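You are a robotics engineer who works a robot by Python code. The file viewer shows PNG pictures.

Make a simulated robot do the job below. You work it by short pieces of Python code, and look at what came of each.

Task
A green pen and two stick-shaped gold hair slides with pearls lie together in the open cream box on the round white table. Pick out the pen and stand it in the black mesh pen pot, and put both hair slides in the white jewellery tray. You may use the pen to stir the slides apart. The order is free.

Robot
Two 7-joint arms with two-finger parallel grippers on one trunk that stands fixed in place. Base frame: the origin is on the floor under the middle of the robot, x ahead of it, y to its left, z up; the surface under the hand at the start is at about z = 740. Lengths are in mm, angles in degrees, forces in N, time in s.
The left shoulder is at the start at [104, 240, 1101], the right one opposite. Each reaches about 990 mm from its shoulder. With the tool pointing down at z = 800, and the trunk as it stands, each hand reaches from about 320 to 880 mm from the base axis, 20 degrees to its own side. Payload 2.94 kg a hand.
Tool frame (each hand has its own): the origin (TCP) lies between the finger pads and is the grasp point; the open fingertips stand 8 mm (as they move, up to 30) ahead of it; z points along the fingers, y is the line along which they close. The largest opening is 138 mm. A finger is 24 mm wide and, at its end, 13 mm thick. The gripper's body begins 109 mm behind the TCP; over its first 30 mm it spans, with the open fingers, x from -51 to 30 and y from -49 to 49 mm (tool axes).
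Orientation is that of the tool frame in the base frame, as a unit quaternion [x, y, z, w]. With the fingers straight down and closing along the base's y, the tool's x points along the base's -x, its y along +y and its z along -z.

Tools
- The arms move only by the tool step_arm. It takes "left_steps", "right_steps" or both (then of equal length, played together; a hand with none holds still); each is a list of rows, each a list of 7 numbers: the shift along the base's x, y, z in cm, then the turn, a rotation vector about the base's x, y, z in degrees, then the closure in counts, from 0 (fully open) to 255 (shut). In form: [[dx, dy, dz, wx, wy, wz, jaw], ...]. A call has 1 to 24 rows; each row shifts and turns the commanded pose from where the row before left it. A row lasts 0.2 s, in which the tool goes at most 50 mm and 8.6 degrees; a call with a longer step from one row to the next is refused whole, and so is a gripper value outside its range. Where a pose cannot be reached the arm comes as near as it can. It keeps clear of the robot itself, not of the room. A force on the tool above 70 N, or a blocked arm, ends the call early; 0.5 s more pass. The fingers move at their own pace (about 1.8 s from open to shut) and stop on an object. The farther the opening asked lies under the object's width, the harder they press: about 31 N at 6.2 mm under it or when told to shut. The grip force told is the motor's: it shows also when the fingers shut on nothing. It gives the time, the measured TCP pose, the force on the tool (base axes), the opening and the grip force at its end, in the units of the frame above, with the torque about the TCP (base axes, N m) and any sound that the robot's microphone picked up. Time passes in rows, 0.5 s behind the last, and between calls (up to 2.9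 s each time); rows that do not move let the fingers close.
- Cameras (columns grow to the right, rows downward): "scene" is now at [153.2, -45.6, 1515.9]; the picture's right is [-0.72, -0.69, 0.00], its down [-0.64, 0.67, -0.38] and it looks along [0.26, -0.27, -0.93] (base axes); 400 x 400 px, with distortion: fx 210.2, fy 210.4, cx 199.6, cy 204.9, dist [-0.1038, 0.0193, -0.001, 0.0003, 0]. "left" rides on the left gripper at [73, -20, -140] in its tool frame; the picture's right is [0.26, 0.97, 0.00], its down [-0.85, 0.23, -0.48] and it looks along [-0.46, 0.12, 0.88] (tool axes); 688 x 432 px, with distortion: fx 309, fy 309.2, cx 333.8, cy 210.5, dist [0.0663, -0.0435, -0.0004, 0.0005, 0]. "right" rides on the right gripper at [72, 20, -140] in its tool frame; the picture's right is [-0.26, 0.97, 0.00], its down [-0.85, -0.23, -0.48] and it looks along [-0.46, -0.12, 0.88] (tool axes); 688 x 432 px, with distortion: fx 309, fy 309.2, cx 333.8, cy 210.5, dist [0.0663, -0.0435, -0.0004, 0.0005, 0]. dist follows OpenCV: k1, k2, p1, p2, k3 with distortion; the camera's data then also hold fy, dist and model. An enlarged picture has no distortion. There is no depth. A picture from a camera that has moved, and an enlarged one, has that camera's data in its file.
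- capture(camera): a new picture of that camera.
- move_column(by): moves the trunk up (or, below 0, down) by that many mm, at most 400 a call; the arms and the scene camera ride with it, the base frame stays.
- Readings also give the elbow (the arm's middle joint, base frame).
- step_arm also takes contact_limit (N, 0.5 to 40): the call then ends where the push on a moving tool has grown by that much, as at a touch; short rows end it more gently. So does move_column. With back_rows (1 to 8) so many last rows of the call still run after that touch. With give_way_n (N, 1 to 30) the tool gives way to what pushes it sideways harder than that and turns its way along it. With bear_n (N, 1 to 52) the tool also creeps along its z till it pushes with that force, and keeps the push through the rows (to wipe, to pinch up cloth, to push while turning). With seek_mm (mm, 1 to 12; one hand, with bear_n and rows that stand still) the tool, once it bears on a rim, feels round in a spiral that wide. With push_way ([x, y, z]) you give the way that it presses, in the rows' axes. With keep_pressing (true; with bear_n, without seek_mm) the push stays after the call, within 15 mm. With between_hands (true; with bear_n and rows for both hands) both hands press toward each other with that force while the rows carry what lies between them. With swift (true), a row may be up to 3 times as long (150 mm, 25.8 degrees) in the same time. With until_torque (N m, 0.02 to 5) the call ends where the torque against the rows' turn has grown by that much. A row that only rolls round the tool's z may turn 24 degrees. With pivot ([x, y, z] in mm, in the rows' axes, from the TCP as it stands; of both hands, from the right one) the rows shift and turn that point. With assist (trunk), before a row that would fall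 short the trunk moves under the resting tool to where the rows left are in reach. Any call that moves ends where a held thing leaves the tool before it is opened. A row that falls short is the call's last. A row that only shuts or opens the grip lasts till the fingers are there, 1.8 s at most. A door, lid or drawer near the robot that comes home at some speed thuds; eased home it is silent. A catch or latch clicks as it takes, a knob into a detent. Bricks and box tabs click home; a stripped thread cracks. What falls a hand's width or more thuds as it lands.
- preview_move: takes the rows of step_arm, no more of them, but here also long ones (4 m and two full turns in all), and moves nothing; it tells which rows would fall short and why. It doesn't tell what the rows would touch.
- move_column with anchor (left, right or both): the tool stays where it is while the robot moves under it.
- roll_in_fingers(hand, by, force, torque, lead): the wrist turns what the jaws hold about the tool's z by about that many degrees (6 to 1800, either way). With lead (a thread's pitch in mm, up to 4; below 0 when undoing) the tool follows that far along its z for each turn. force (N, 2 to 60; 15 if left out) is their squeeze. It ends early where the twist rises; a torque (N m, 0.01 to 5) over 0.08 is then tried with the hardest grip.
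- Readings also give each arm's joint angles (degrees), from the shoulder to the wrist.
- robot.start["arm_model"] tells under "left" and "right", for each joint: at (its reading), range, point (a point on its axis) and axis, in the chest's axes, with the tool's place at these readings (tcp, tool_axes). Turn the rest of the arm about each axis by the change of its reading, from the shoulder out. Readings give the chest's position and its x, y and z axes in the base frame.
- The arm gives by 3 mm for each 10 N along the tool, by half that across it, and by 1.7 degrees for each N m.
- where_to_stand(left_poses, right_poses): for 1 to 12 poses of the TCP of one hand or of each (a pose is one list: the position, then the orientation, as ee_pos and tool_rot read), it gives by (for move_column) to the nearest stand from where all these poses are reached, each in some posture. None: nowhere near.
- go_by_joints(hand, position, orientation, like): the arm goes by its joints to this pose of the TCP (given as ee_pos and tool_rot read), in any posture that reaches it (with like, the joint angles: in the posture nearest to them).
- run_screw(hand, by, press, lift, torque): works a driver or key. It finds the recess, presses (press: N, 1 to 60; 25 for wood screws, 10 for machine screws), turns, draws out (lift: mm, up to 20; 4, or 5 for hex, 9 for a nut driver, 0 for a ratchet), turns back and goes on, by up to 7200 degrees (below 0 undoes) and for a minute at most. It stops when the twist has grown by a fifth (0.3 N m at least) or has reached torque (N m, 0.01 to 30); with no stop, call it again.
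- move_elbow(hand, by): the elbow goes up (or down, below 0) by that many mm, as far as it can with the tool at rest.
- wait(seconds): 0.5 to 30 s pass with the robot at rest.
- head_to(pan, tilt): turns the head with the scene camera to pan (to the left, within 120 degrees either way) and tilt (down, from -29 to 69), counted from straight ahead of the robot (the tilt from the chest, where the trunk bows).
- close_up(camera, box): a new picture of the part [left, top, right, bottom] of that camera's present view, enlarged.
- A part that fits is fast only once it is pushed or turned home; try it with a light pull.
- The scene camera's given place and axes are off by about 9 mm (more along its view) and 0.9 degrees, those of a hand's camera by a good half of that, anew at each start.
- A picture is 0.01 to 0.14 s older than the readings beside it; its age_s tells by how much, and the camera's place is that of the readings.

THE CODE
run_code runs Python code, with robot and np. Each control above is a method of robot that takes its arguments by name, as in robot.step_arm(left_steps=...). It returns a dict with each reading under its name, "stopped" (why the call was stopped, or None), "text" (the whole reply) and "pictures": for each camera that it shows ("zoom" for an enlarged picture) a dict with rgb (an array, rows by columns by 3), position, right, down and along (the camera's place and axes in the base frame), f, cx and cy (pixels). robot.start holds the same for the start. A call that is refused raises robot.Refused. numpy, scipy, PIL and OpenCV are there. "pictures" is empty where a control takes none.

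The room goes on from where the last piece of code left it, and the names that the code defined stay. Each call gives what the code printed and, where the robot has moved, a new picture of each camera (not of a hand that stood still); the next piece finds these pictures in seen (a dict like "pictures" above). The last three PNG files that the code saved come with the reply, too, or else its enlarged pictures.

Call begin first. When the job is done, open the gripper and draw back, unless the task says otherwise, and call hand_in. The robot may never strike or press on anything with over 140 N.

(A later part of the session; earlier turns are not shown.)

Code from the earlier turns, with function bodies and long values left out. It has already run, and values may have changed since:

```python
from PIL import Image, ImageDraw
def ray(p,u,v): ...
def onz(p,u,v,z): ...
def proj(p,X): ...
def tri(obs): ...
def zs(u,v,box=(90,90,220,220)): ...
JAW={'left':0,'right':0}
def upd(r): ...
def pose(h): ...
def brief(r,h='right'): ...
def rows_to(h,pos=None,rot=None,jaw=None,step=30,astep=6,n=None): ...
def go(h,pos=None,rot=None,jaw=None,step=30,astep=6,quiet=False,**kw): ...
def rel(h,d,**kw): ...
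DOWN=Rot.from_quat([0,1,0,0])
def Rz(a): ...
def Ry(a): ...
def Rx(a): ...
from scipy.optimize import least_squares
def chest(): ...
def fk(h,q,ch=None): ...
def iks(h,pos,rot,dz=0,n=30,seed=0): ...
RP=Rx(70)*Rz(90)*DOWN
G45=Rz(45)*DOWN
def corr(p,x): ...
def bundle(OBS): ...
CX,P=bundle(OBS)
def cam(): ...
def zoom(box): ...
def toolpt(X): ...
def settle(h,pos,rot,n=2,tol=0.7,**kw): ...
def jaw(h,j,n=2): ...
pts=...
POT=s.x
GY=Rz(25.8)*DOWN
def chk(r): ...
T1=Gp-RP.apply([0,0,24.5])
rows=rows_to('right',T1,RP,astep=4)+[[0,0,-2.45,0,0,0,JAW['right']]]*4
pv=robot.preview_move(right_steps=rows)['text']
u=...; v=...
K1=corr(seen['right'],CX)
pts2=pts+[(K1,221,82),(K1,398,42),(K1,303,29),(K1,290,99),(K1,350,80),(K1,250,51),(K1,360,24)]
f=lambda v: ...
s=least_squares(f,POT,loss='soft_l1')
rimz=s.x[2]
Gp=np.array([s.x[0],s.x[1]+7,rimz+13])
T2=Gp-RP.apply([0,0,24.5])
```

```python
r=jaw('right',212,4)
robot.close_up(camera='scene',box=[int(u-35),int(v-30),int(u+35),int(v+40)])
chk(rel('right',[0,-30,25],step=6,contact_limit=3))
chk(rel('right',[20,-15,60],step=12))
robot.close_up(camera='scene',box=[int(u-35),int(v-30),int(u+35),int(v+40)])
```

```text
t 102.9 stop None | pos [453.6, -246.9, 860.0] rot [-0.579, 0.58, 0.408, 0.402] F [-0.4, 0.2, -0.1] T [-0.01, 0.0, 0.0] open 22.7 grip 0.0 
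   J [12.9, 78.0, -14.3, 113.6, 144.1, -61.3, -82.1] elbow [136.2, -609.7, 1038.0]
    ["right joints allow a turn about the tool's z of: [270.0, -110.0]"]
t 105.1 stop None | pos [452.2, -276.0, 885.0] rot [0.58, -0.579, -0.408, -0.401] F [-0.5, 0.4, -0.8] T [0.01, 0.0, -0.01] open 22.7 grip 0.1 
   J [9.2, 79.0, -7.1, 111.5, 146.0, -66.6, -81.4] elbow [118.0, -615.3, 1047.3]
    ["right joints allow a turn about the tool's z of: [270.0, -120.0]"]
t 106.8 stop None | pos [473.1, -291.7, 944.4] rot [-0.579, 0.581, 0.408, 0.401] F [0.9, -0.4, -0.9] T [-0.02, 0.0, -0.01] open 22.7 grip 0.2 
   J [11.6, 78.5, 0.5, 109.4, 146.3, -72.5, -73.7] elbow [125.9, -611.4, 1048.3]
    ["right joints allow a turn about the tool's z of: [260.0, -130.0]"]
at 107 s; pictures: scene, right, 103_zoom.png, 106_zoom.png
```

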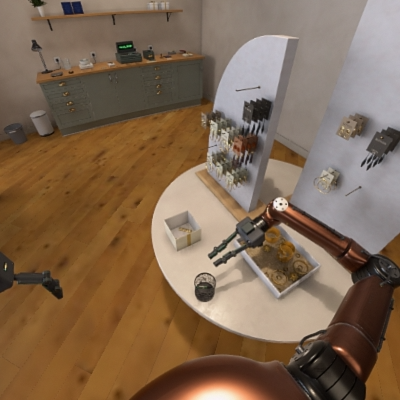

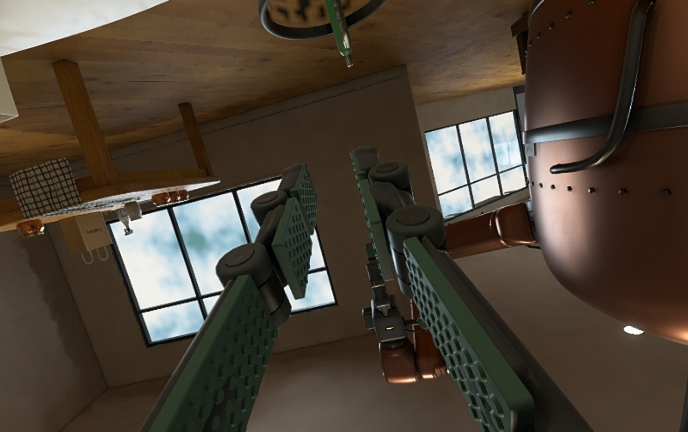

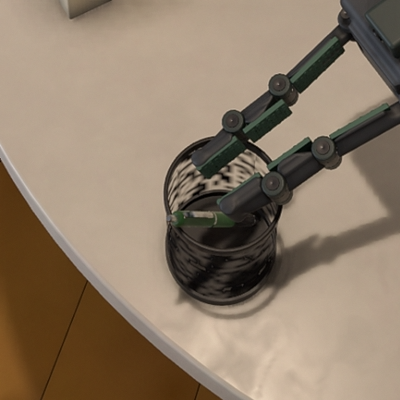

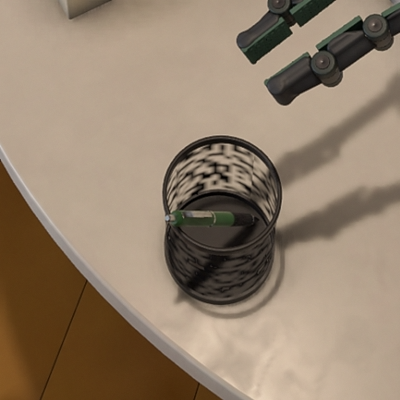

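```python
chk(go('right',[530,-330,1000],Rz(90)*DOWN,astep=6))
chk(go('right',[520,-450,980],Rz(20)*DOWN,astep=7))
upd(robot.wait(seconds=0.5))
L0=cam()
chk(go('right',[470,-560,960],Ry(10)*DOWN,astep=6,jaw=0))
upd(robot.wait(seconds=0.8))
L1=cam()
Image.fromarray(L0['rgb']).resize((1376,864),Image.LANCZOS).save('a.png')
Image.fromarray(L1['rgb']).resize((1376,864),Image.LANCZOS).save('b.png')
```

```text
t 109.7 stop None | pos [529.2, -330.8, 999.8] rot [0.708, -0.706, 0.004, -0.002] F [0.6, -0.1, 0.3] T [0.01, -0.02, -0.01] open 22.7 grip 0.2 
   J [68.1, 79.5, -36.3, 121.7, 102.5, -105.6, -30.3] elbow [276.2, -569.2, 1157.5]
    ["right joints allow a turn about the tool's z of: [200.0, -140.0]"]
t 112.3 stop None | pos [520.7, -447.1, 979.4] rot [-0.173, 0.985, 0.004, 0.001] F [-0.2, 0.4, 1.1] T [-0.01, 0.0, 0.01] open 22.7 grip 0.1 
   J [61.3, 94.2, -41.2, 116.1, 103.2, -94.7, 20.3] elbow [198.2, -599.3, 1198.4]
    ["right joints allow a turn about the tool's z of: [150.0, -190.0]"]
t 114.3 stop None | pos [469.8, -562.3, 960.4] rot [0.001, 0.996, 0.001, -0.085] F [-0.9, -0.7, 0.2] T [0.03, 0.02, -0.03] open 133.0 grip 0.1 
   J [55.2, 101.1, -44.1, 105.4, 106.9, -98.0, 22.7] elbow [158.8, -603.7, 1217.5]
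    ["right joints allow a turn about the tool's z of: [150.0, -190.0]"]
at 115 s; pictures: scene, right, a.png, b.png
```

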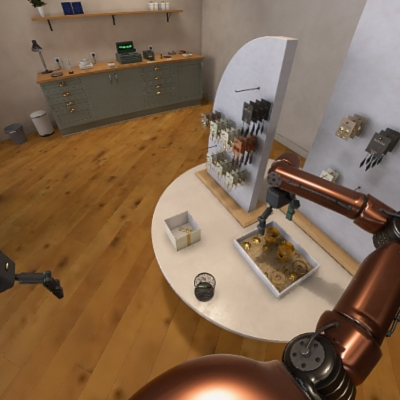

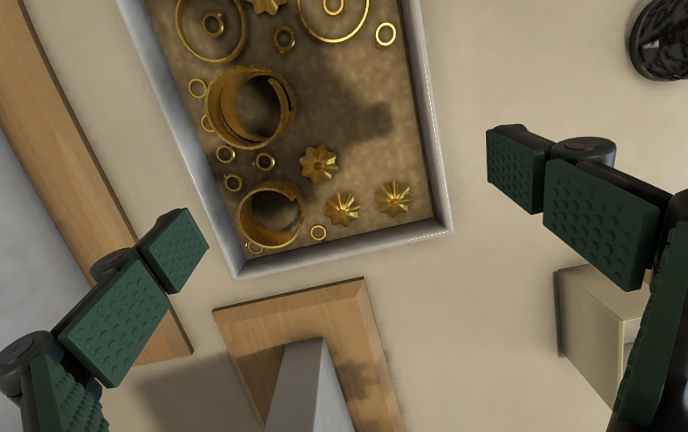

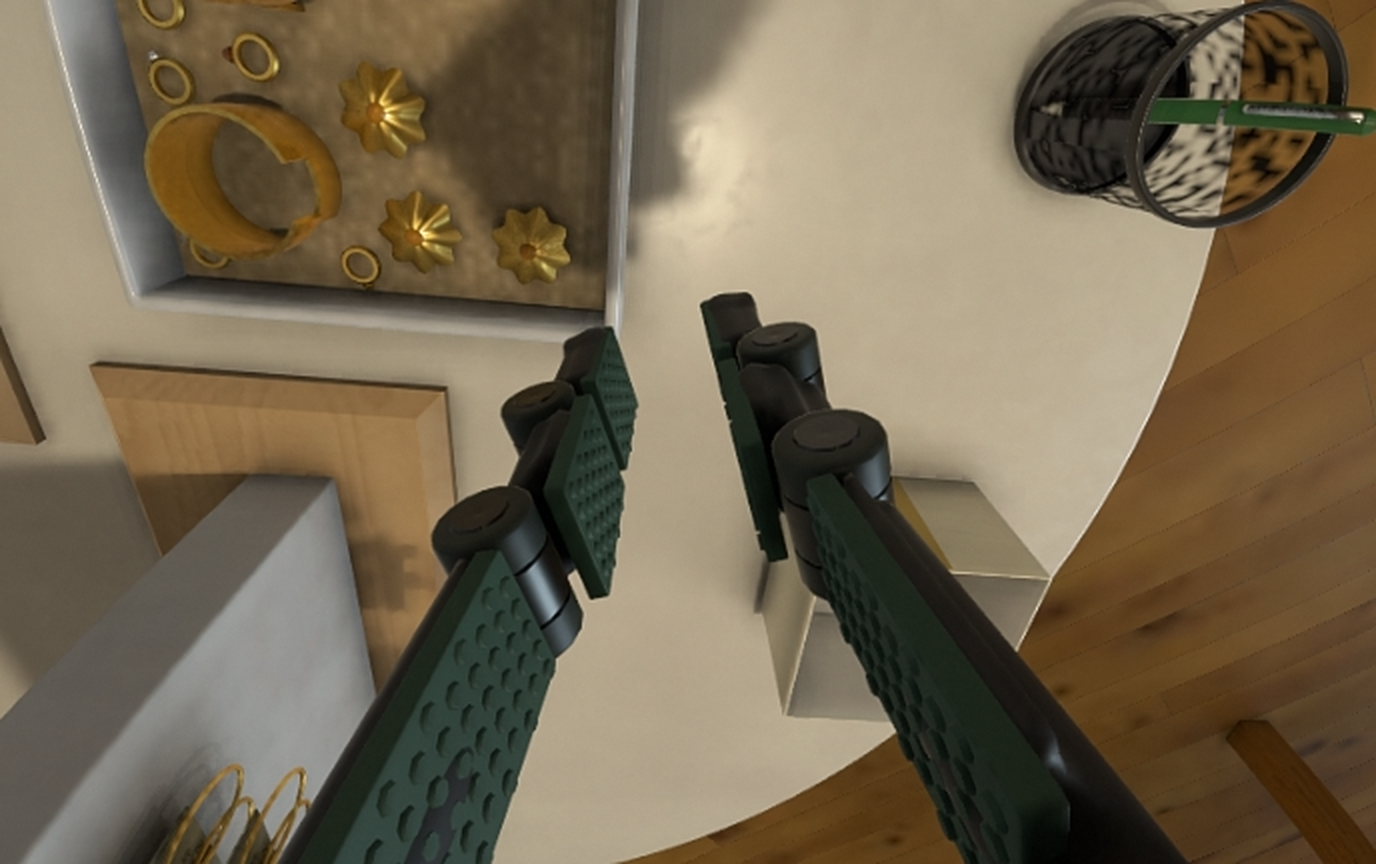

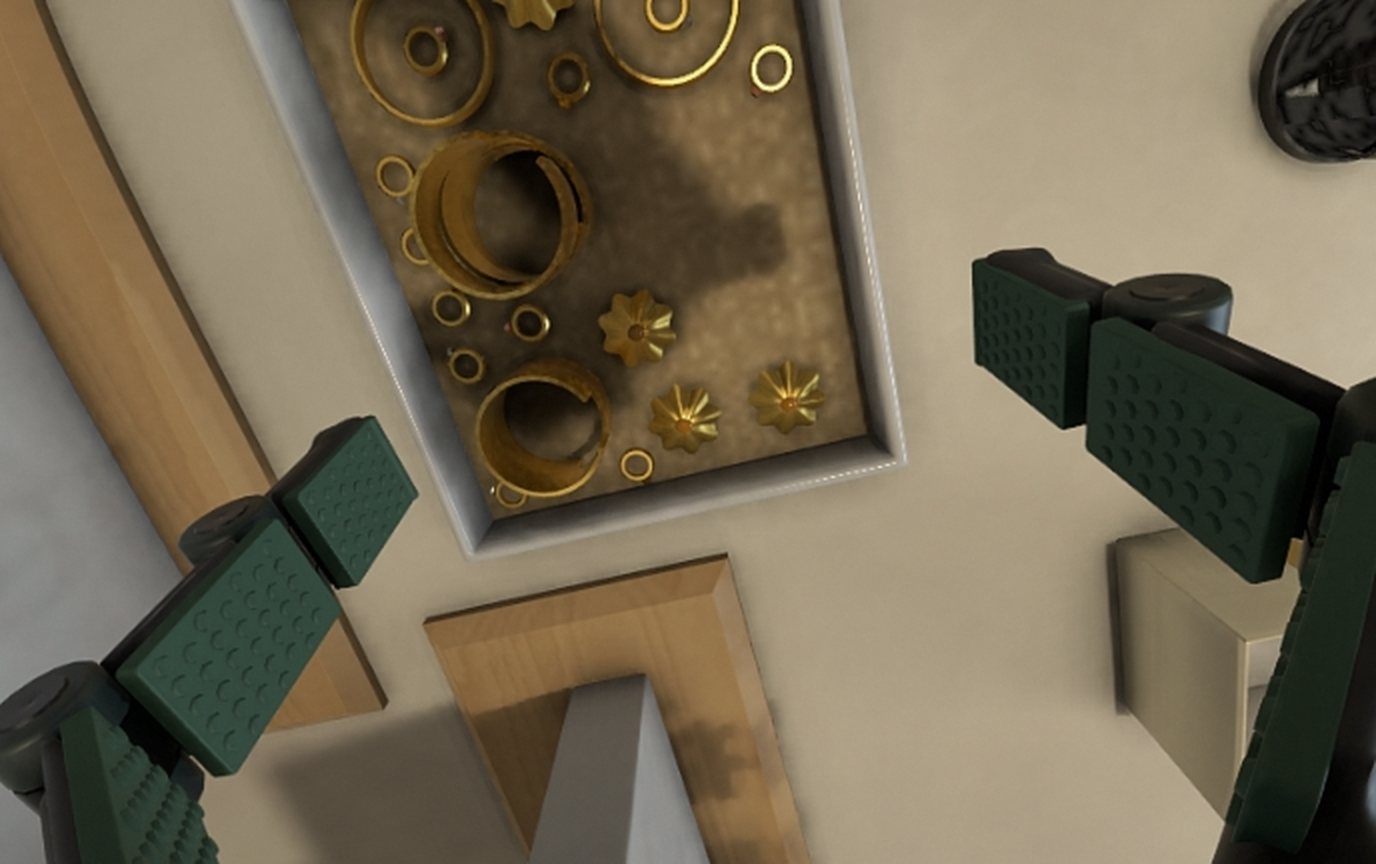

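```python
print('ring',tri([(L0,361/2,265/2),(L1,637/2,465/2)]))
print('ring2',tri([(L0,256/2,57/2),(L1,531/2,322/2)]))
print('corner floor',tri([(L0,186/2,275/2),(L1,494/2,518/2)]))
print('corner rim',tri([(L0,132/2,302/2),(L1,470/2,556/2)]))
print('flower',tri([(L0,528/2,251/2),(L1,788/2,405/2)]))
for n,uv in dict(ring=(771,68),ringb=(568,78),bangle=(668,85),cuffedge=(592,205),fl1=(638,328),fl1top=(640,290),fl2=(788,397),fl2top=(788,362),wall1=(812,60),wall2=(850,330)).items():
    print(n,onz(L1,uv[0]/2,uv[1]/2,750))
chk(go('right',[560,-380,980],Rz(25)*DOWN,jaw=204))
chk(go('right',[748,-281,930],G45))
upd(robot.wait(seconds=0.5))
M0=cam(); M1=zoom([200,0,470,250])
```

```text
ring (array([ 561.77, -614.21,  758.53]), [0.7, 0.7])
ring2 (array([ 465.75, -647.72,  758.23]), [0.3, 0.3])
corner floor (array([ 575.94, -710.95,  755.94]), [0.0, 0.0])
corner rim (array([ 579.62, -714.61,  793.06]), [0.2, 0.2])
flower (array([ 544.06, -521.23,  766.79]), [0.9, 0.9])
ring [ 380.31 -495.09  750.  ]
ringb [ 357.93 -592.1   750.  ]
bangle [ 373.83 -545.19  750.  ]
cuffedge [ 416.67 -598.24  750.  ]
fl1 [ 485.28 -592.57  750.  ]
fl1top [ 465.34 -585.71  750.  ]
fl2 [ 545.99 -519.25  750.  ]
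fl2top [ 525.62 -515.17  750.  ]
wall1 [ 382.39 -475.53  750.  ]
wall2 [ 516.4  -478.76  750.  ]
t 117.0 stop None | pos [560.6, -378.9, 982.3] rot [-0.217, 0.976, -0.003, -0.001] F [0.0, -0.1, 0.4] T [0.01, -0.04, 0.02] open 27.6 grip 0.0 
   J [68.2, 81.5, -43.4, 114.0, 98.7, -101.0, 24.5] elbow [268.6, -571.9, 1168.5]
    ["right joints allow a turn about the tool's z of: [150.0, -190.0]"]
t 119.4 stop None | pos [749.1, -281.0, 926.2] rot [-0.382, 0.924, 0.001, 0.001] F [1.0, -0.1, 0.8] T [-0.02, 0.01, -0.01] open 27.6 grip 0.0 
   J [82.4, 48.6, -55.4, 71.5, 82.9, -100.5, -6.6] elbow [422.6, -415.3, 1125.4]
    ["right joints allow a turn about the tool's z of: [180.0, -160.0]"]
at 120 s; pictures: scene, right, 120_zoom.png
```

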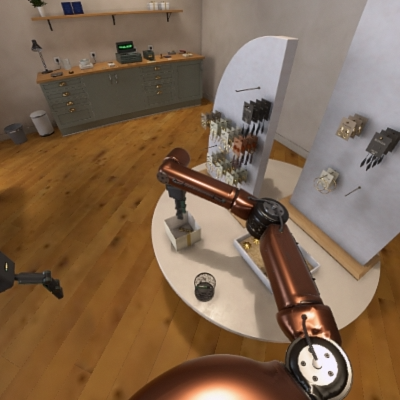

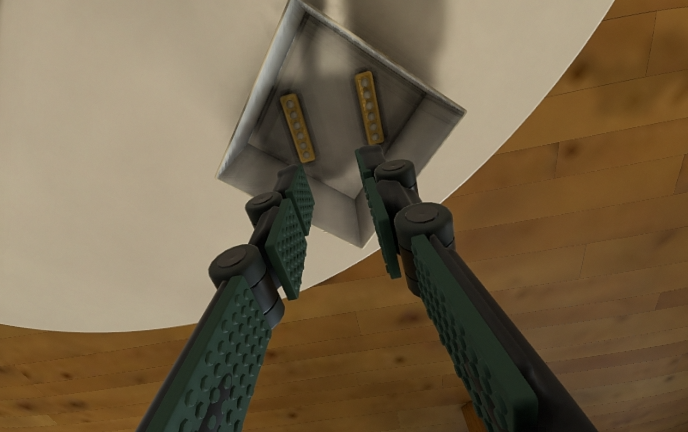

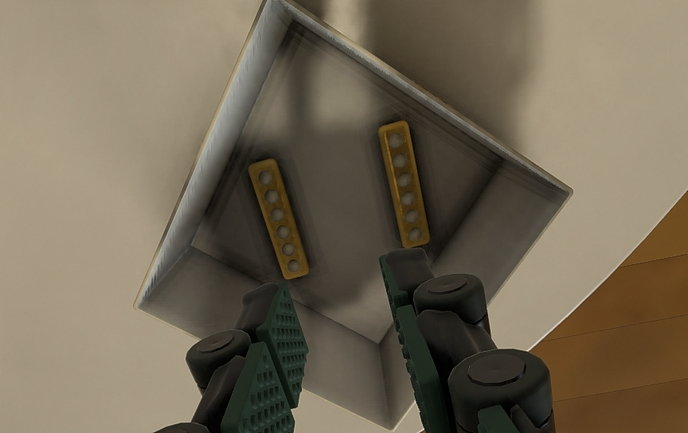

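```python
s1a,s1b=onz(M1,267,176,752),onz(M1,293,266,752); s2a,s2b=onz(M1,396,140,752),onz(M1,415,234,752)
print(s1a,s1b,s2a,s2b)
def marks(Z,op,zz=747,extra=()):
    p,R=pose('right')
    im=Image.fromarray(Z['rgb']).resize((1376,866),Image.LANCZOS); d=ImageDraw.Draw(im)
    for y in (-op/2-13,-op/2,0,op/2,op/2+13):
        for x in (-12,12):
            X=p+R.apply([x,y,0]);X[2]=zz
            a=proj(Z,X)*2; d.ellipse([a[0]-3,a[1]-3,a[0]+3,a[1]+3],fill='yellow' if y else 'cyan')
    for X in extra:
        a=proj(Z,X)*2; d.ellipse([a[0]-3,a[1]-3,a[0]+3,a[1]+3],fill='red')
    im.save('a.png')
ey=np.array([-1,1])/2**.5
c1=((P['s1a']+P['s1b'])/2)[:2]; g=c1+1.5*ey; print(g)
chk(go('right',[*(g+4*ey),885],G45,jaw=209,step=12))
chk(go('right',[*(g+3*ey),820],G45,contact_limit=3,step=10))
chk(go('right',[*g,797],G45,contact_limit=3,step=5))
upd(robot.wait(seconds=0.5))
Z=zoom([190,50,450,290]); marks(Z,25,750,[P['s1a'],P['s1b']])
```

```text
[ 757.91 -322.98  752.  ] [ 795.11 -288.06  752.  ] [ 708.68 -273.11  752.  ] [ 744.66 -237.43  752.  ]
[ 774.87 -304.92]
t 121.4 stop None | pos [770.2, -301.8, 886.6] rot [-0.38, 0.925, 0.001, -0.001] F [0.5, 0.1, 0.4] T [-0.02, 0.03, 0.01] open 24.6 grip 0.0 
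   J [81.2, 45.4, -56.9, 62.4, 80.4, -96.7, -12.9] elbow [427.5, -402.1, 1109.8]
    ["right joints allow a turn about the tool's z of: [190.0, -160.0]"]
t 124.5 stop None | pos [773.3, -302.1, 819.9] rot [-0.383, 0.924, 0.0, 0.002] F [0.5, -0.6, -0.5] T [0.0, 0.02, 0.01] open 24.6 grip 0.1 
   J [77.1, 43.3, -59.1, 60.4, 78.4, -90.5, -14.4] elbow [428.5, -395.6, 1078.7]
    ["right joints allow a turn about the tool's z of: [190.0, -150.0]"]
t 126.1 stop None | pos [774.3, -305.2, 797.9] rot [-0.383, 0.924, 0.0, 0.002] F [0.2, -0.3, 0.5] T [0.0, -0.02, -0.01] open 24.6 grip 0.0 
   J [75.8, 42.2, -59.4, 58.5, 77.5, -88.5, -15.5] elbow [425.0, -395.3, 1068.3]
    ["right joints allow a turn about the tool's z of: [190.0, -150.0]"]
at 127 s; pictures: scene, right, a.png
```

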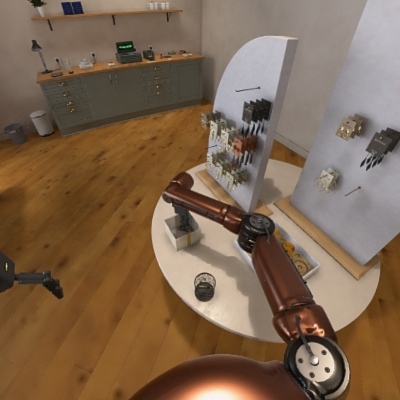

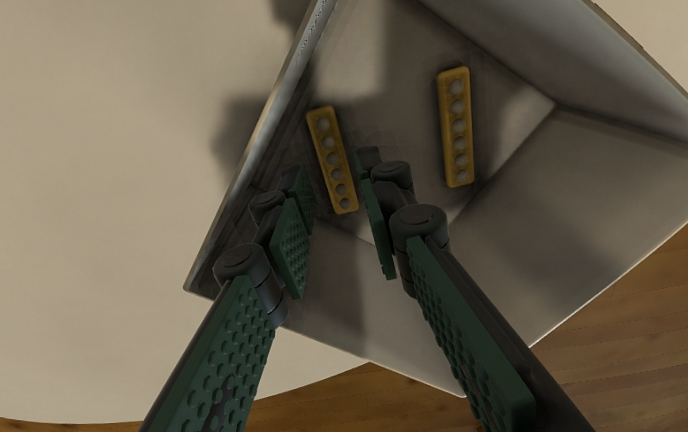

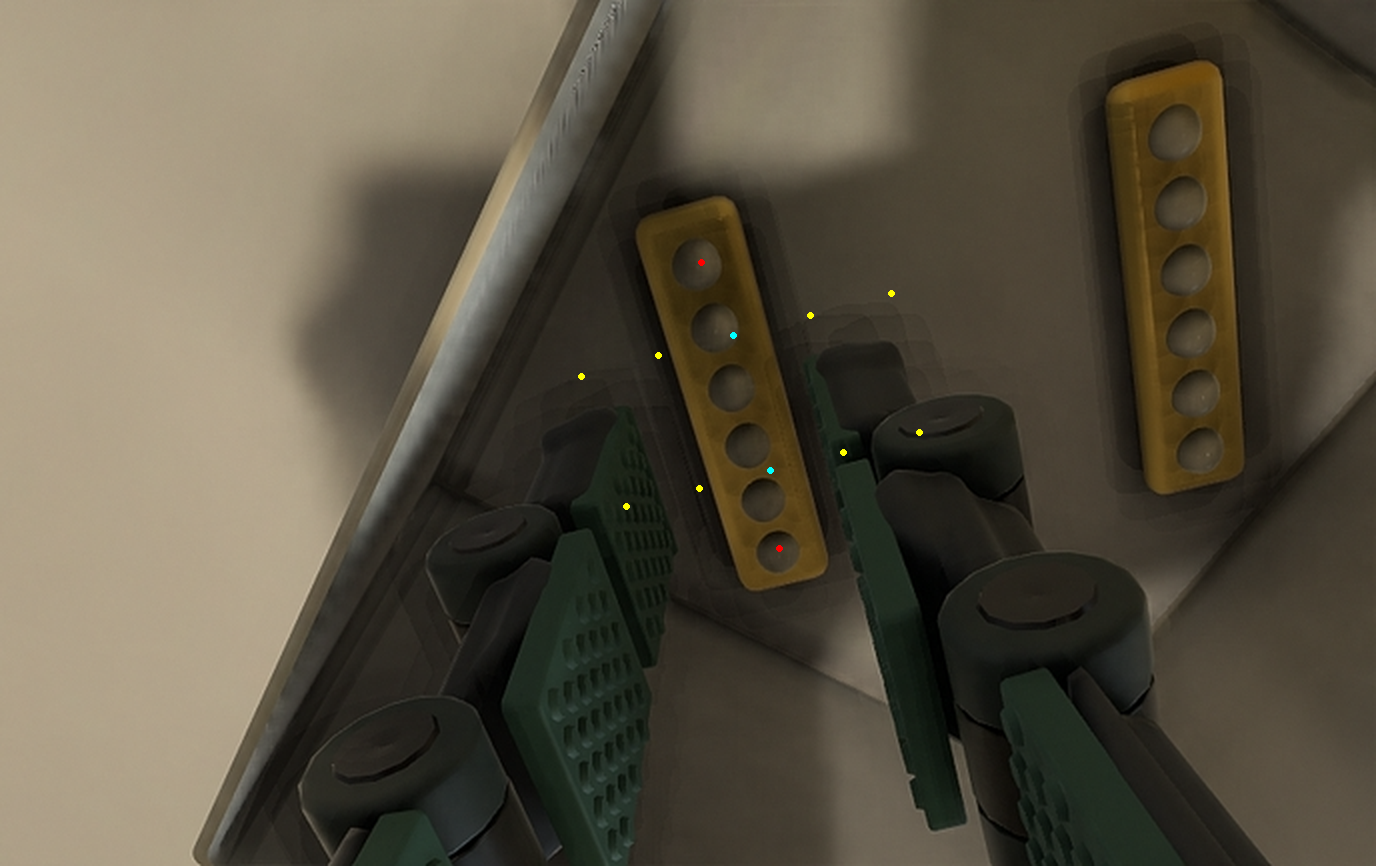

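```python
g=g-1.0*ey
r=go('right',[*g,765],G45,contact_limit=3,step=1.5)
r=upd(robot.wait(seconds=0.6)); brief(r)
Z=zoom([220,80,450,280])
```

```text
t 130.9 stop stopped in row 19 (right hand): the force on the tool changed by as much as was asked; the commanded pose now lies on the row's line, as far along as the tool got | pos [776.1, -306.2, 773.5] rot [-0.383, 0.924, 0.002, -0.004] F [-1.6, 0.8, 0.9] T [0.02, -0.01, 0.01] open 24.6 grip 0.0 
   J [75.2, 39.7, -59.9, 54.3, 76.7, -87.1, -17.5] elbow [425.8, -380.0, 1057.3]
    ["right joints allow a turn about the tool's z of: [190.0, -150.0]", "stopped in row 19 (right hand): the force on the tool changed by as much as was asked; the commanded pose now lies on the row's line, as far along as the tool got"]
t 131.5 stop None | pos [776.1, -306.2, 773.5] rot [-0.383, 0.924, 0.002, -0.004] F [-0.4, -0.1, 2.1] T [-0.03, -0.02, 0.01] open 24.6 grip 0.1 
   J [75.2, 39.7, -60.0, 54.3, 76.7, -87.1, -17.5] elbow [425.8, -380.0, 1057.3]
at 131 s; pictures: scene, right, 130_zoom.png
```

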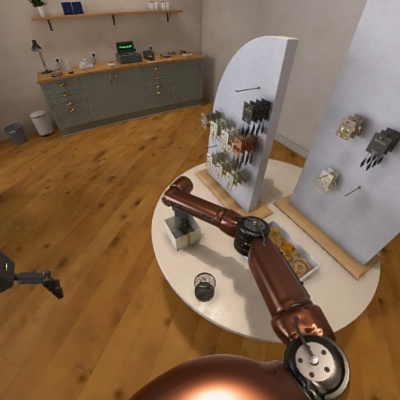

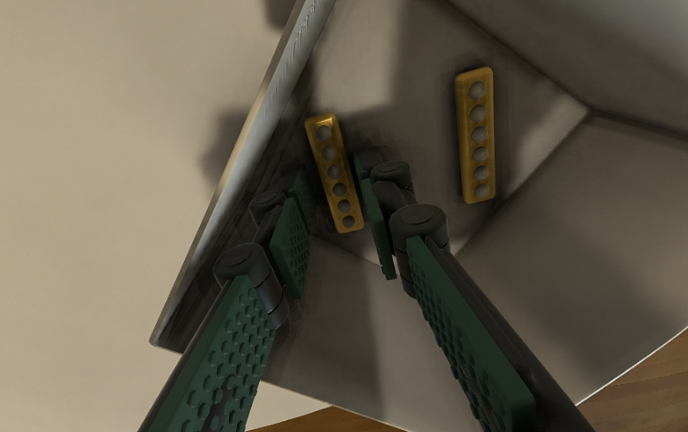

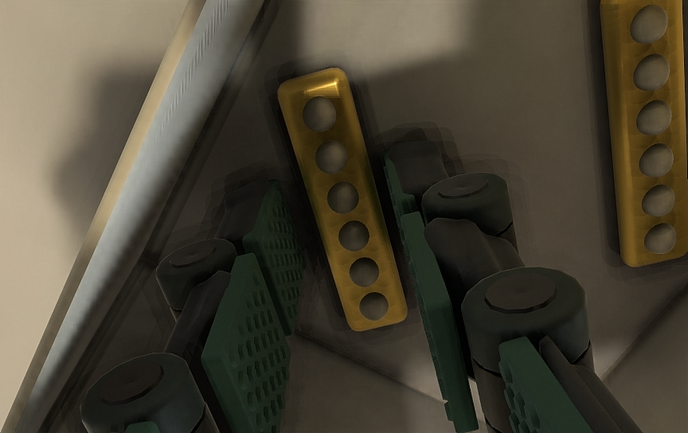

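```python
r=jaw('right',237,3)
Za=zoom([260,100,420,250])
chk(rel('right',[*(4*ey),14],step=3))
Zb=zoom([260,100,420,250])
r=upd(robot.wait(seconds=5)); brief(r)
Zc=zoom([260,100,420,250])
```

```text
t 132.6 stop None | pos [775.9, -305.7, 773.1] rot [-0.383, 0.924, 0.001, -0.003] F [0.1, 0.6, -0.2] T [0.01, -0.03, 0.0] open 15.8 grip 30.7 
   J [75.1, 39.7, -60.0, 54.4, 76.7, -87.1, -17.4] elbow [425.8, -380.0, 1057.3]
    ["right joints allow a turn about the tool's z of: [190.0, -150.0]"]
t 134.1 stop None | pos [772.6, -300.9, 787.9] rot [-0.382, 0.924, 0.0, -0.004] F [-0.4, -0.5, 0.0] T [0.03, 0.03, 0.04] open 15.8 grip 31.6 
   J [75.5, 40.9, -59.3, 57.2, 76.9, -88.7, -15.8] elbow [428.7, -387.6, 1064.9]
    ["right joints allow a turn about the tool's z of: [190.0, -150.0]"]
t 139.1 stop None | pos [772.5, -300.9, 787.6] rot [-0.382, 0.924, 0.0, -0.004] F [-0.5, 0.5, -0.2] T [-0.03, -0.01, 0.0] open 15.8 grip 31.0 
   J [75.5, 40.9, -59.3, 57.2, 76.9, -88.6, -15.8] elbow [428.7, -387.6, 1064.9]
at 139 s; pictures: scene, right, 133_zoom.png, 135_zoom.png, 137_zoom.png
```

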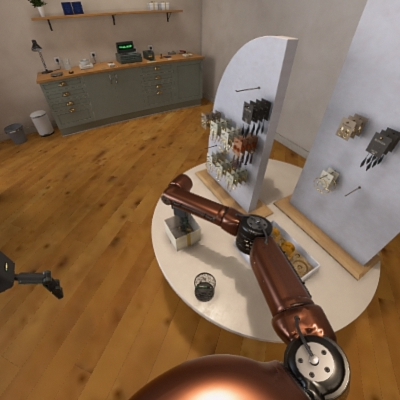

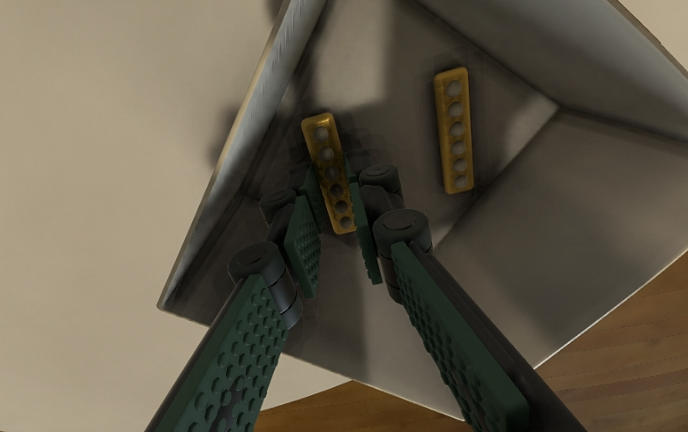

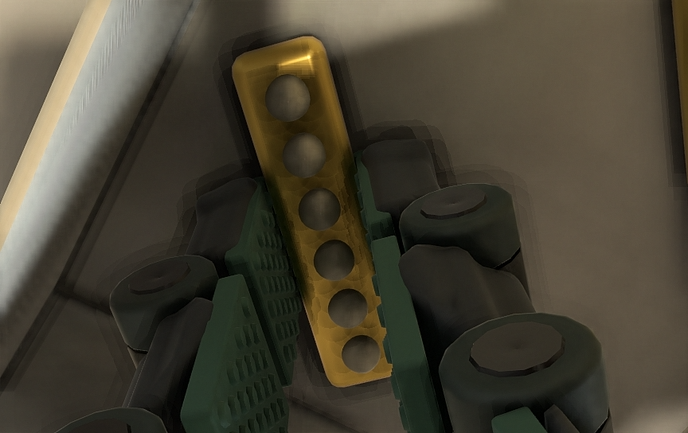

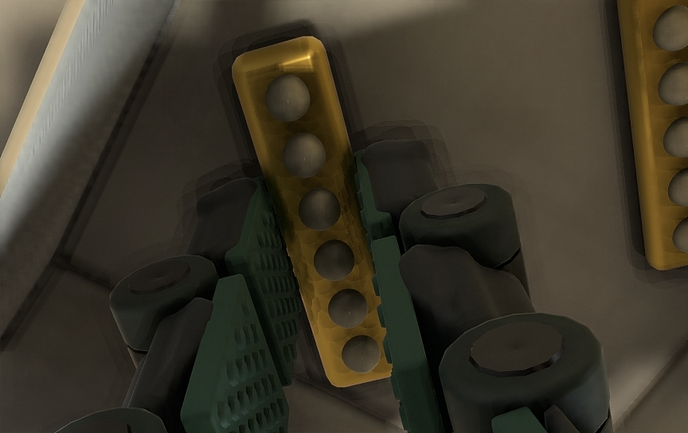

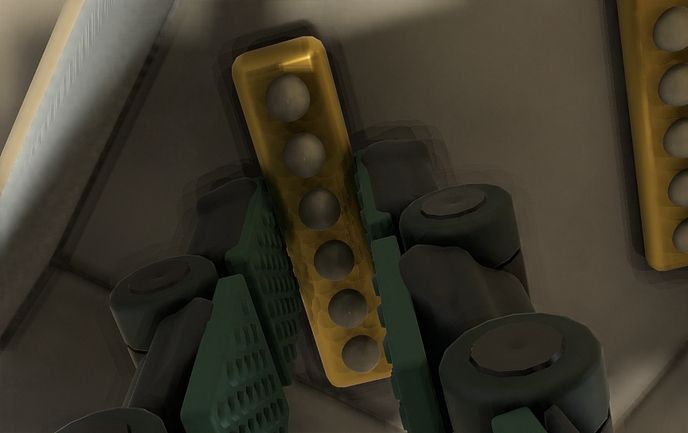

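```python
G90=Rz(90)*DOWN
chk(go('right',[760,-290,820],G45,step=8))
chk(go('right',[755,-287,900],G45,step=12))
chk(go('right',[610,-370,900],Rz(65)*DOWN,step=15))
chk(go('right',[478,-526,880],G90,step=15))
chk(go('right',[478,-526,835],G90,step=10,contact_limit=3))
upd(robot.wait(seconds=0.5))
Z=zoom([130,0,550,300]); p,R=pose('right')
marks(Z,25,757,[[p[0]+dx,p[1]+dy,757] for dx in (-8,8) for dy in (-34,34)])
```

```text
t 140.6 stop None | pos [760.8, -290.6, 819.8] rot [-0.383, 0.924, 0.002, -0.001] F [-0.1, 0.2, 0.2] T [0.03, -0.01, 0.02] open 15.8 grip 30.8 
   J [75.5, 44.2, -57.4, 65.2, 77.7, -91.8, -11.2] elbow [419.1, -404.6, 1071.7]
    ["right joints allow a turn about the tool's z of: [190.0, -160.0]"]
t 142.6 stop None | pos [756.8, -286.6, 899.9] rot [-0.383, 0.924, 0.0, 0.002] F [0.2, -0.1, -0.2] T [0.02, 0.01, 0.01] open 15.8 grip 31.3 
   J [79.9, 47.1, -54.4, 69.2, 80.1, -98.8, -8.8] elbow [420.9, -412.0, 1109.1]
    ["right joints allow a turn about the tool's z of: [190.0, -160.0]"]
t 145.5 stop None | pos [609.0, -370.3, 899.2] rot [-0.537, 0.843, 0.001, 0.003] F [-0.5, 0.0, 0.5] T [0.01, 0.02, -0.01] open 15.8 grip 31.1 
   J [64.4, 73.3, -47.3, 106.4, 89.1, -96.1, -18.8] elbow [298.6, -554.1, 1118.9]
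    ["right joints allow a turn about the tool's z of: [190.0, -150.0]"]
t 148.7 stop None | pos [477.1, -525.6, 881.3] rot [-0.706, 0.708, -0.002, -0.001] F [-0.2, 0.5, 0.0] T [-0.01, -0.03, 0.01] open 15.8 grip 31.1 
   J [43.2, 104.1, -44.1, 118.0, 98.7, -75.7, -60.1] elbow [137.6, -607.0, 1218.1]
    ["right joints allow a turn about the tool's z of: [230.0, -110.0]"]
t 151.0 stop None | pos [478.9, -526.5, 834.0] rot [-0.706, 0.708, -0.002, -0.001] F [0.0, 0.9, -0.4] T [-0.01, 0.05, 0.01] open 15.8 grip 31.4 
   J [40.1, 100.8, -46.3, 117.3, 93.7, -72.0, -59.0] elbow [143.2, -611.7, 1196.4]
    ["right joints allow a turn about the tool's z of: [230.0, -110.0]"]
at 151 s; pictures: scene, right, a.png
```

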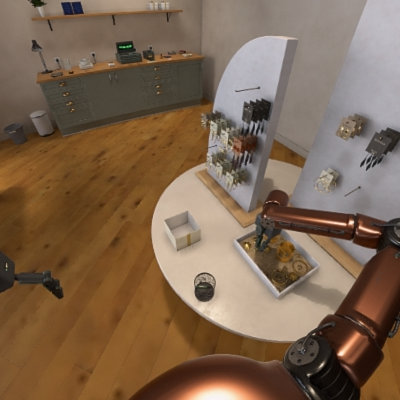

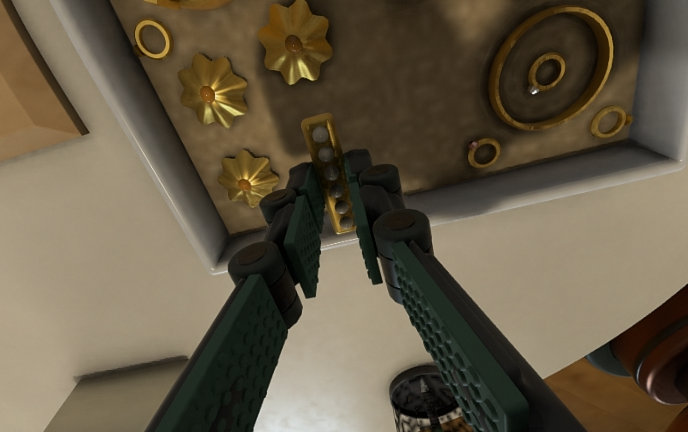

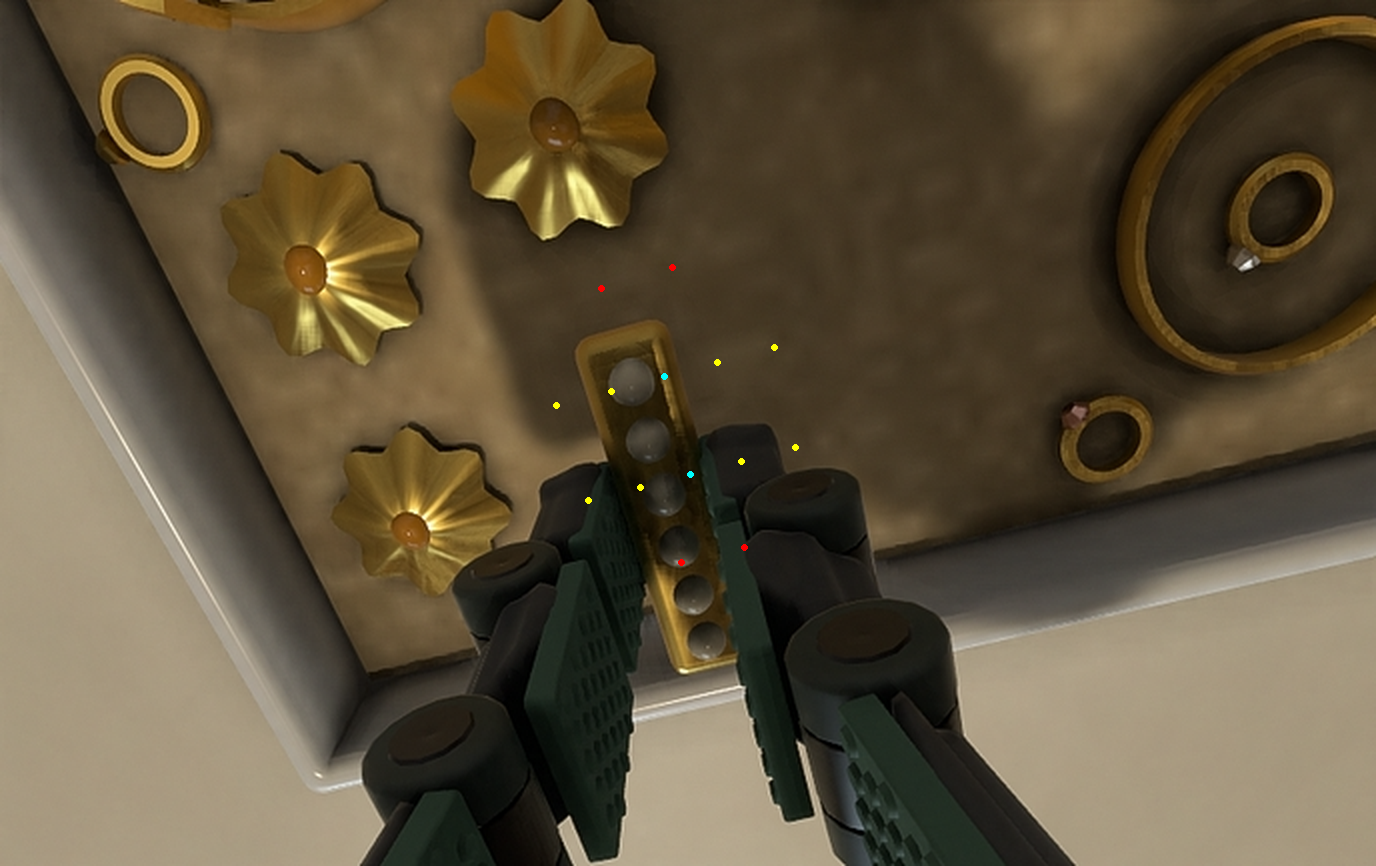

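```python
chk(go('right',[475,-526,797],G90,step=6,contact_limit=3))
r=go('right',[475,-526,775],G90,step=1.2,contact_limit=2.5)
r=upd(robot.wait(seconds=0.5)); brief(r)
Z=zoom([200,60,480,290])
```

```text
t 153.4 stop None | pos [476.7, -525.7, 796.4] rot [0.71, -0.704, -0.005, -0.001] F [0.2, -0.6, -0.3] T [-0.01, -0.03, -0.03] open 15.8 grip 31.1 
   J [37.4, 98.4, -48.0, 116.4, 90.7, -68.9, -59.3] elbow [152.1, -615.2, 1176.3]
    ["right joints allow a turn about the tool's z of: [230.0, -110.0]"]
t 157.9 stop stopped in row 18 (right hand): the force on the tool changed by as much as was asked; the commanded pose now lies on the row's line, as far along as the tool got | pos [474.2, -526.4, 776.0] rot [-0.707, 0.707, -0.002, -0.002] F [-0.4, 0.0, 1.2] T [0.0, 0.05, 0.0] open 15.8 grip 31.1 
   J [36.0, 96.9, -49.0, 116.4, 87.5, -67.5, -57.4] elbow [151.6, -610.8, 1170.6]
    ["right joints allow a turn about the tool's z of: [230.0, -110.0]", "stopped in row 18 (right hand): the force on the tool changed by as much as was asked; the commanded pose now lies on the row's line, as far along as the tool got"]
t 158.4 stop None | pos [474.2, -526.4, 776.0] rot [-0.707, 0.707, -0.002, -0.002] F [-1.5, 0.4, 0.5] T [0.01, 0.04, -0.02] open 15.8 grip 31.1 
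   J [36.0, 96.9, -49.0, 116.4, 87.5, -67.5, -57.4] elbow [154.8, -613.8, 1166.4]
at 158 s; pictures: scene, right, 150_zoom.png
```

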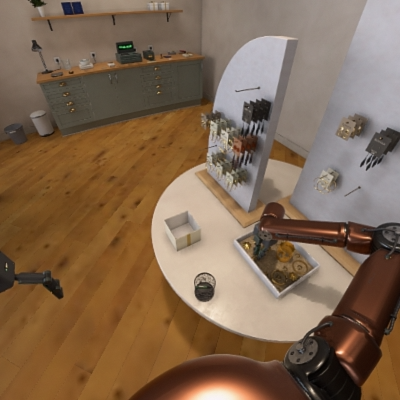

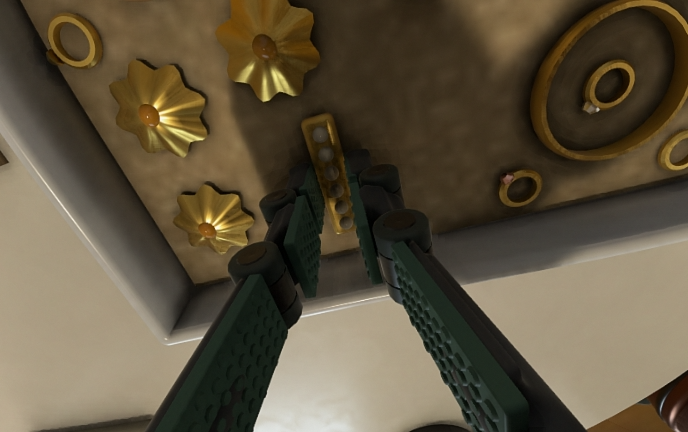

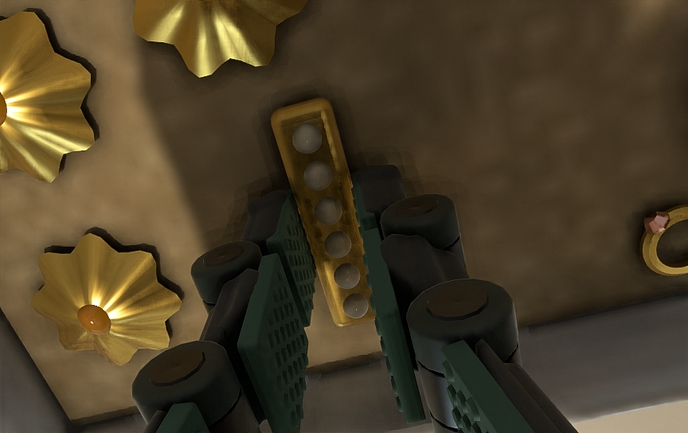

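```python
r=jaw('right',209,3)
chk(go('right',[474.5,-526,810],G90,step=6))
chk(go('right',[478,-526,890],G90,step=15))
N0=cam(); Image.fromarray(N0['rgb']).save('b.png')
chk(go('right',[610,-370,905],Rz(65)*DOWN,step=25))
c2=((P['s2a']+P['s2b'])/2)[:2]+[0.5,0.2]; g=c2-1.0*ey; print(g)
chk(go('right',[*(g-5*ey),905],G45,step=20))
chk(go('right',[*(g-4*ey),820],G45,contact_limit=3,step=10))
chk(go('right',[*g,797],G45,contact_limit=3,step=5))
upd(robot.wait(seconds=0.5))
Z=zoom([210,50,470,290]); marks(Z,25,750,[P['s2a'],P['s2b']])
```

```text
t 159.3 stop None | pos [474.5, -526.5, 776.4] rot [0.708, -0.707, 0.002, 0.002] F [-0.1, -0.1, 1.2] T [0.04, 0.0, 0.0] open 24.6 grip 0.0 
   J [36.0, 96.9, -49.0, 116.4, 87.6, -67.5, -57.5] elbow [154.8, -613.8, 1166.4]
    ["right joints allow a turn about the tool's z of: [230.0, -110.0]"]
t 160.9 stop None | pos [473.2, -525.3, 812.0] rot [-0.707, 0.707, -0.001, 0.002] F [1.1, -0.3, 0.1] T [0.0, -0.04, 0.01] open 24.6 grip 0.0 
   J [37.4, 100.0, -46.9, 117.7, 91.6, -69.1, -58.5] elbow [146.3, -614.2, 1190.0]
    ["right joints allow a turn about the tool's z of: [230.0, -110.0]"]
t 162.6 stop None | pos [478.7, -526.3, 888.1] rot [-0.706, 0.708, 0.0, 0.002] F [1.3, -0.3, -0.3] T [-0.02, -0.01, 0.0] open 24.6 grip 0.0 
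   J [42.2, 104.2, -41.9, 117.4, 99.8, -76.5, -60.7] elbow [133.9, -608.1, 1220.5]
    ["right joints allow a turn about the tool's z of: [230.0, -110.0]"]
t 164.9 stop None | pos [608.2, -370.2, 907.4] rot [-0.537, 0.843, 0.003, -0.002] F [-0.3, -1.0, 0.8] T [-0.02, -0.01, 0.02] open 24.6 grip 0.1 
   J [64.1, 72.4, -46.2, 105.9, 89.0, -97.8, -18.6] elbow [301.2, -552.9, 1118.8]
    ["right joints allow a turn about the tool's z of: [190.0, -150.0]"]
[ 727.08 -256.08]
t 167.2 stop None | pos [731.7, -258.2, 902.8] rot [-0.383, 0.924, -0.003, -0.002] F [0.7, -0.3, 0.3] T [0.02, 0.0, -0.04] open 24.6 grip 0.0 
   J [78.2, 47.6, -53.0, 77.4, 80.1, -100.8, -2.0] elbow [416.1, -419.5, 1102.3]
    ["right joints allow a turn about the tool's z of: [180.0, -170.0]"]
t 170.9 stop None | pos [730.5, -259.2, 818.7] rot [-0.383, 0.924, 0.0, 0.003] F [0.2, -0.4, -0.2] T [-0.02, 0.0, -0.01] open 24.6 grip 0.0 
   J [72.5, 46.3, -55.8, 77.2, 76.6, -93.5, -2.6] elbow [408.6, -422.0, 1063.3]
    ["right joints allow a turn about the tool's z of: [190.0, -170.0]"]
t 172.4 stop None | pos [727.3, -257.3, 798.3] rot [-0.383, 0.924, 0.0, 0.003] F [-0.6, -0.8, 0.4] T [-0.01, 0.04, -0.02] open 24.6 grip 0.0 
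   J [70.9, 45.6, -56.3, 77.4, 75.4, -91.9, -2.3] elbow [406.5, -417.9, 1053.6]
    ["right joints allow a turn about the tool's z of: [180.0, -170.0]"]
at 173 s; pictures: scene, right, b.png, a.png
```

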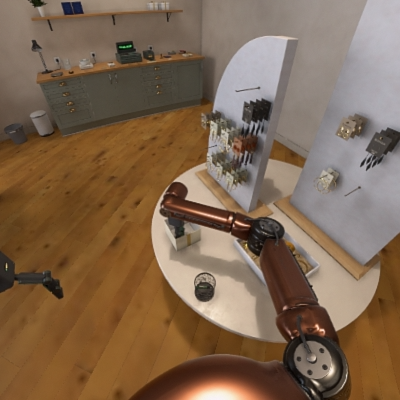

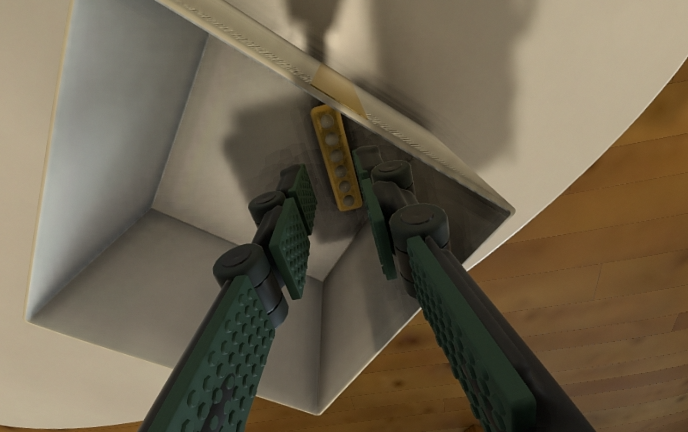

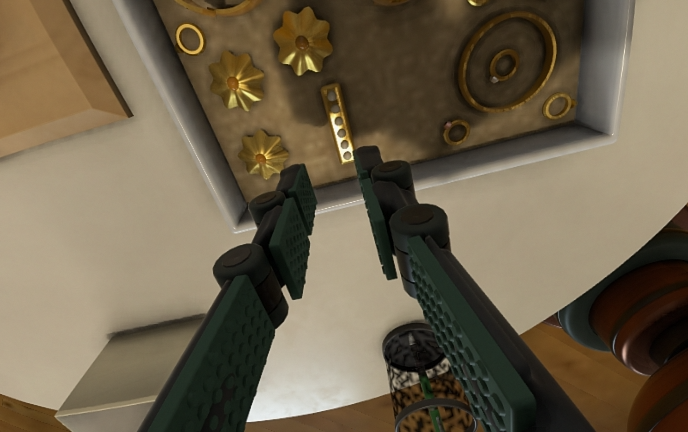

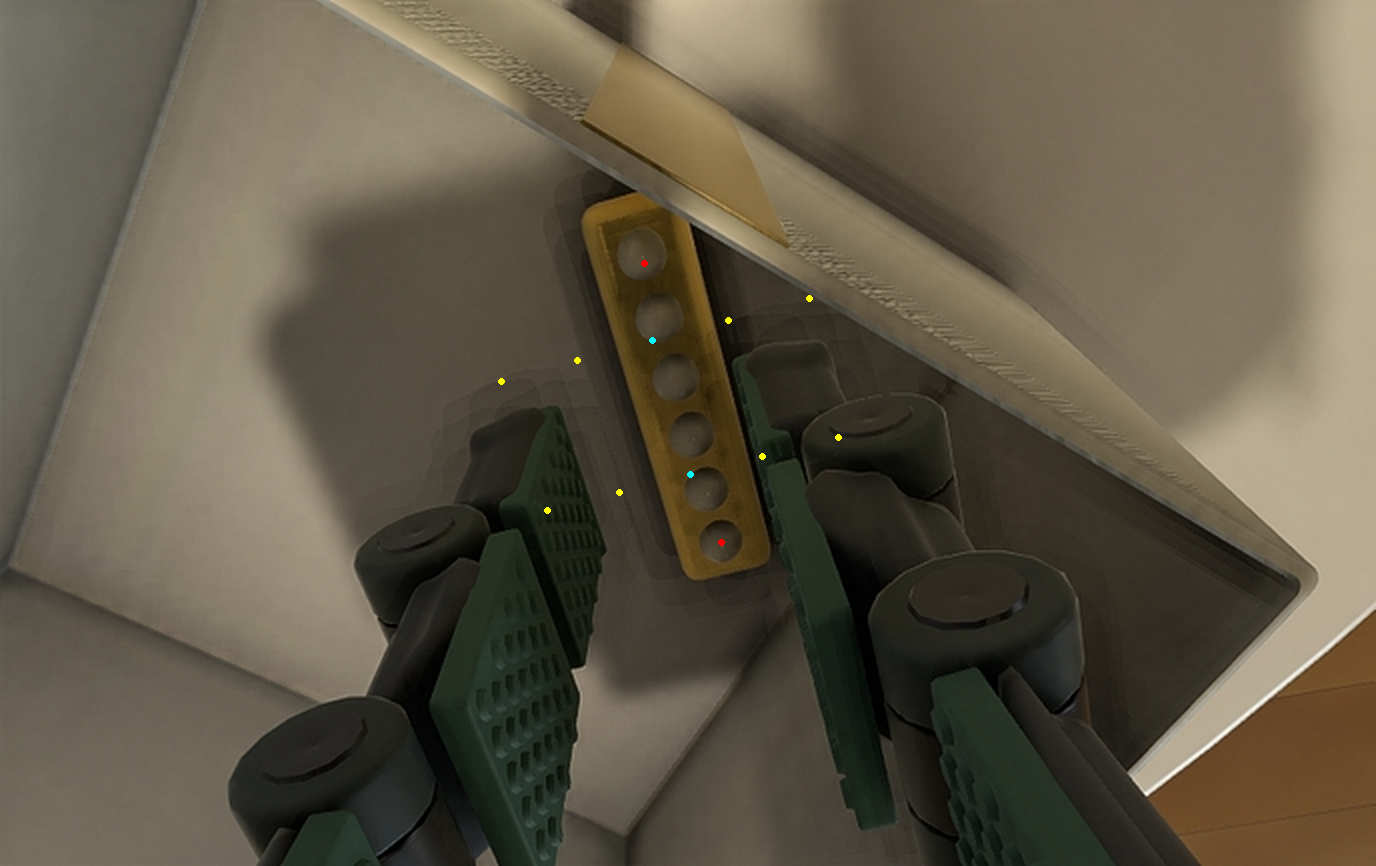

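```python
g=np.array([726.3,-256.4])
r=go('right',[*g,764],G45,contact_limit=3,step=1.5)
r=upd(robot.wait(seconds=0.6)); brief(r)
Z=zoom([220,80,450,280])
```

```text
t 177.4 stop stopped in row 20 (right hand): the force on the tool changed by as much as was asked; the commanded pose now lies on the row's line, as far along as the tool got | pos [727.8, -257.0, 773.1] rot [-0.382, 0.924, 0.001, -0.004] F [-1.2, -0.4, 2.3] T [-0.04, 0.0, 0.0] open 24.6 grip 0.1 
   J [69.6, 44.0, -57.1, 75.1, 74.3, -90.4, -3.4] elbow [405.2, -415.8, 1038.1]
    ["right joints allow a turn about the tool's z of: [220.0, -170.0]", "stopped in row 20 (right hand): the force on the tool changed by as much as was asked; the commanded pose now lies on the row's line, as far along as the tool got"]
t 178.0 stop None | pos [727.9, -257.0, 773.1] rot [-0.382, 0.924, 0.001, -0.004] F [-0.5, -1.0, 1.2] T [-0.03, 0.01, -0.05] open 24.6 grip 0.0 
   J [69.7, 44.0, -57.1, 75.1, 74.3, -90.4, -3.4] elbow [405.2, -415.8, 1038.1]
at 178 s; pictures: scene, right, 165_zoom.png
```

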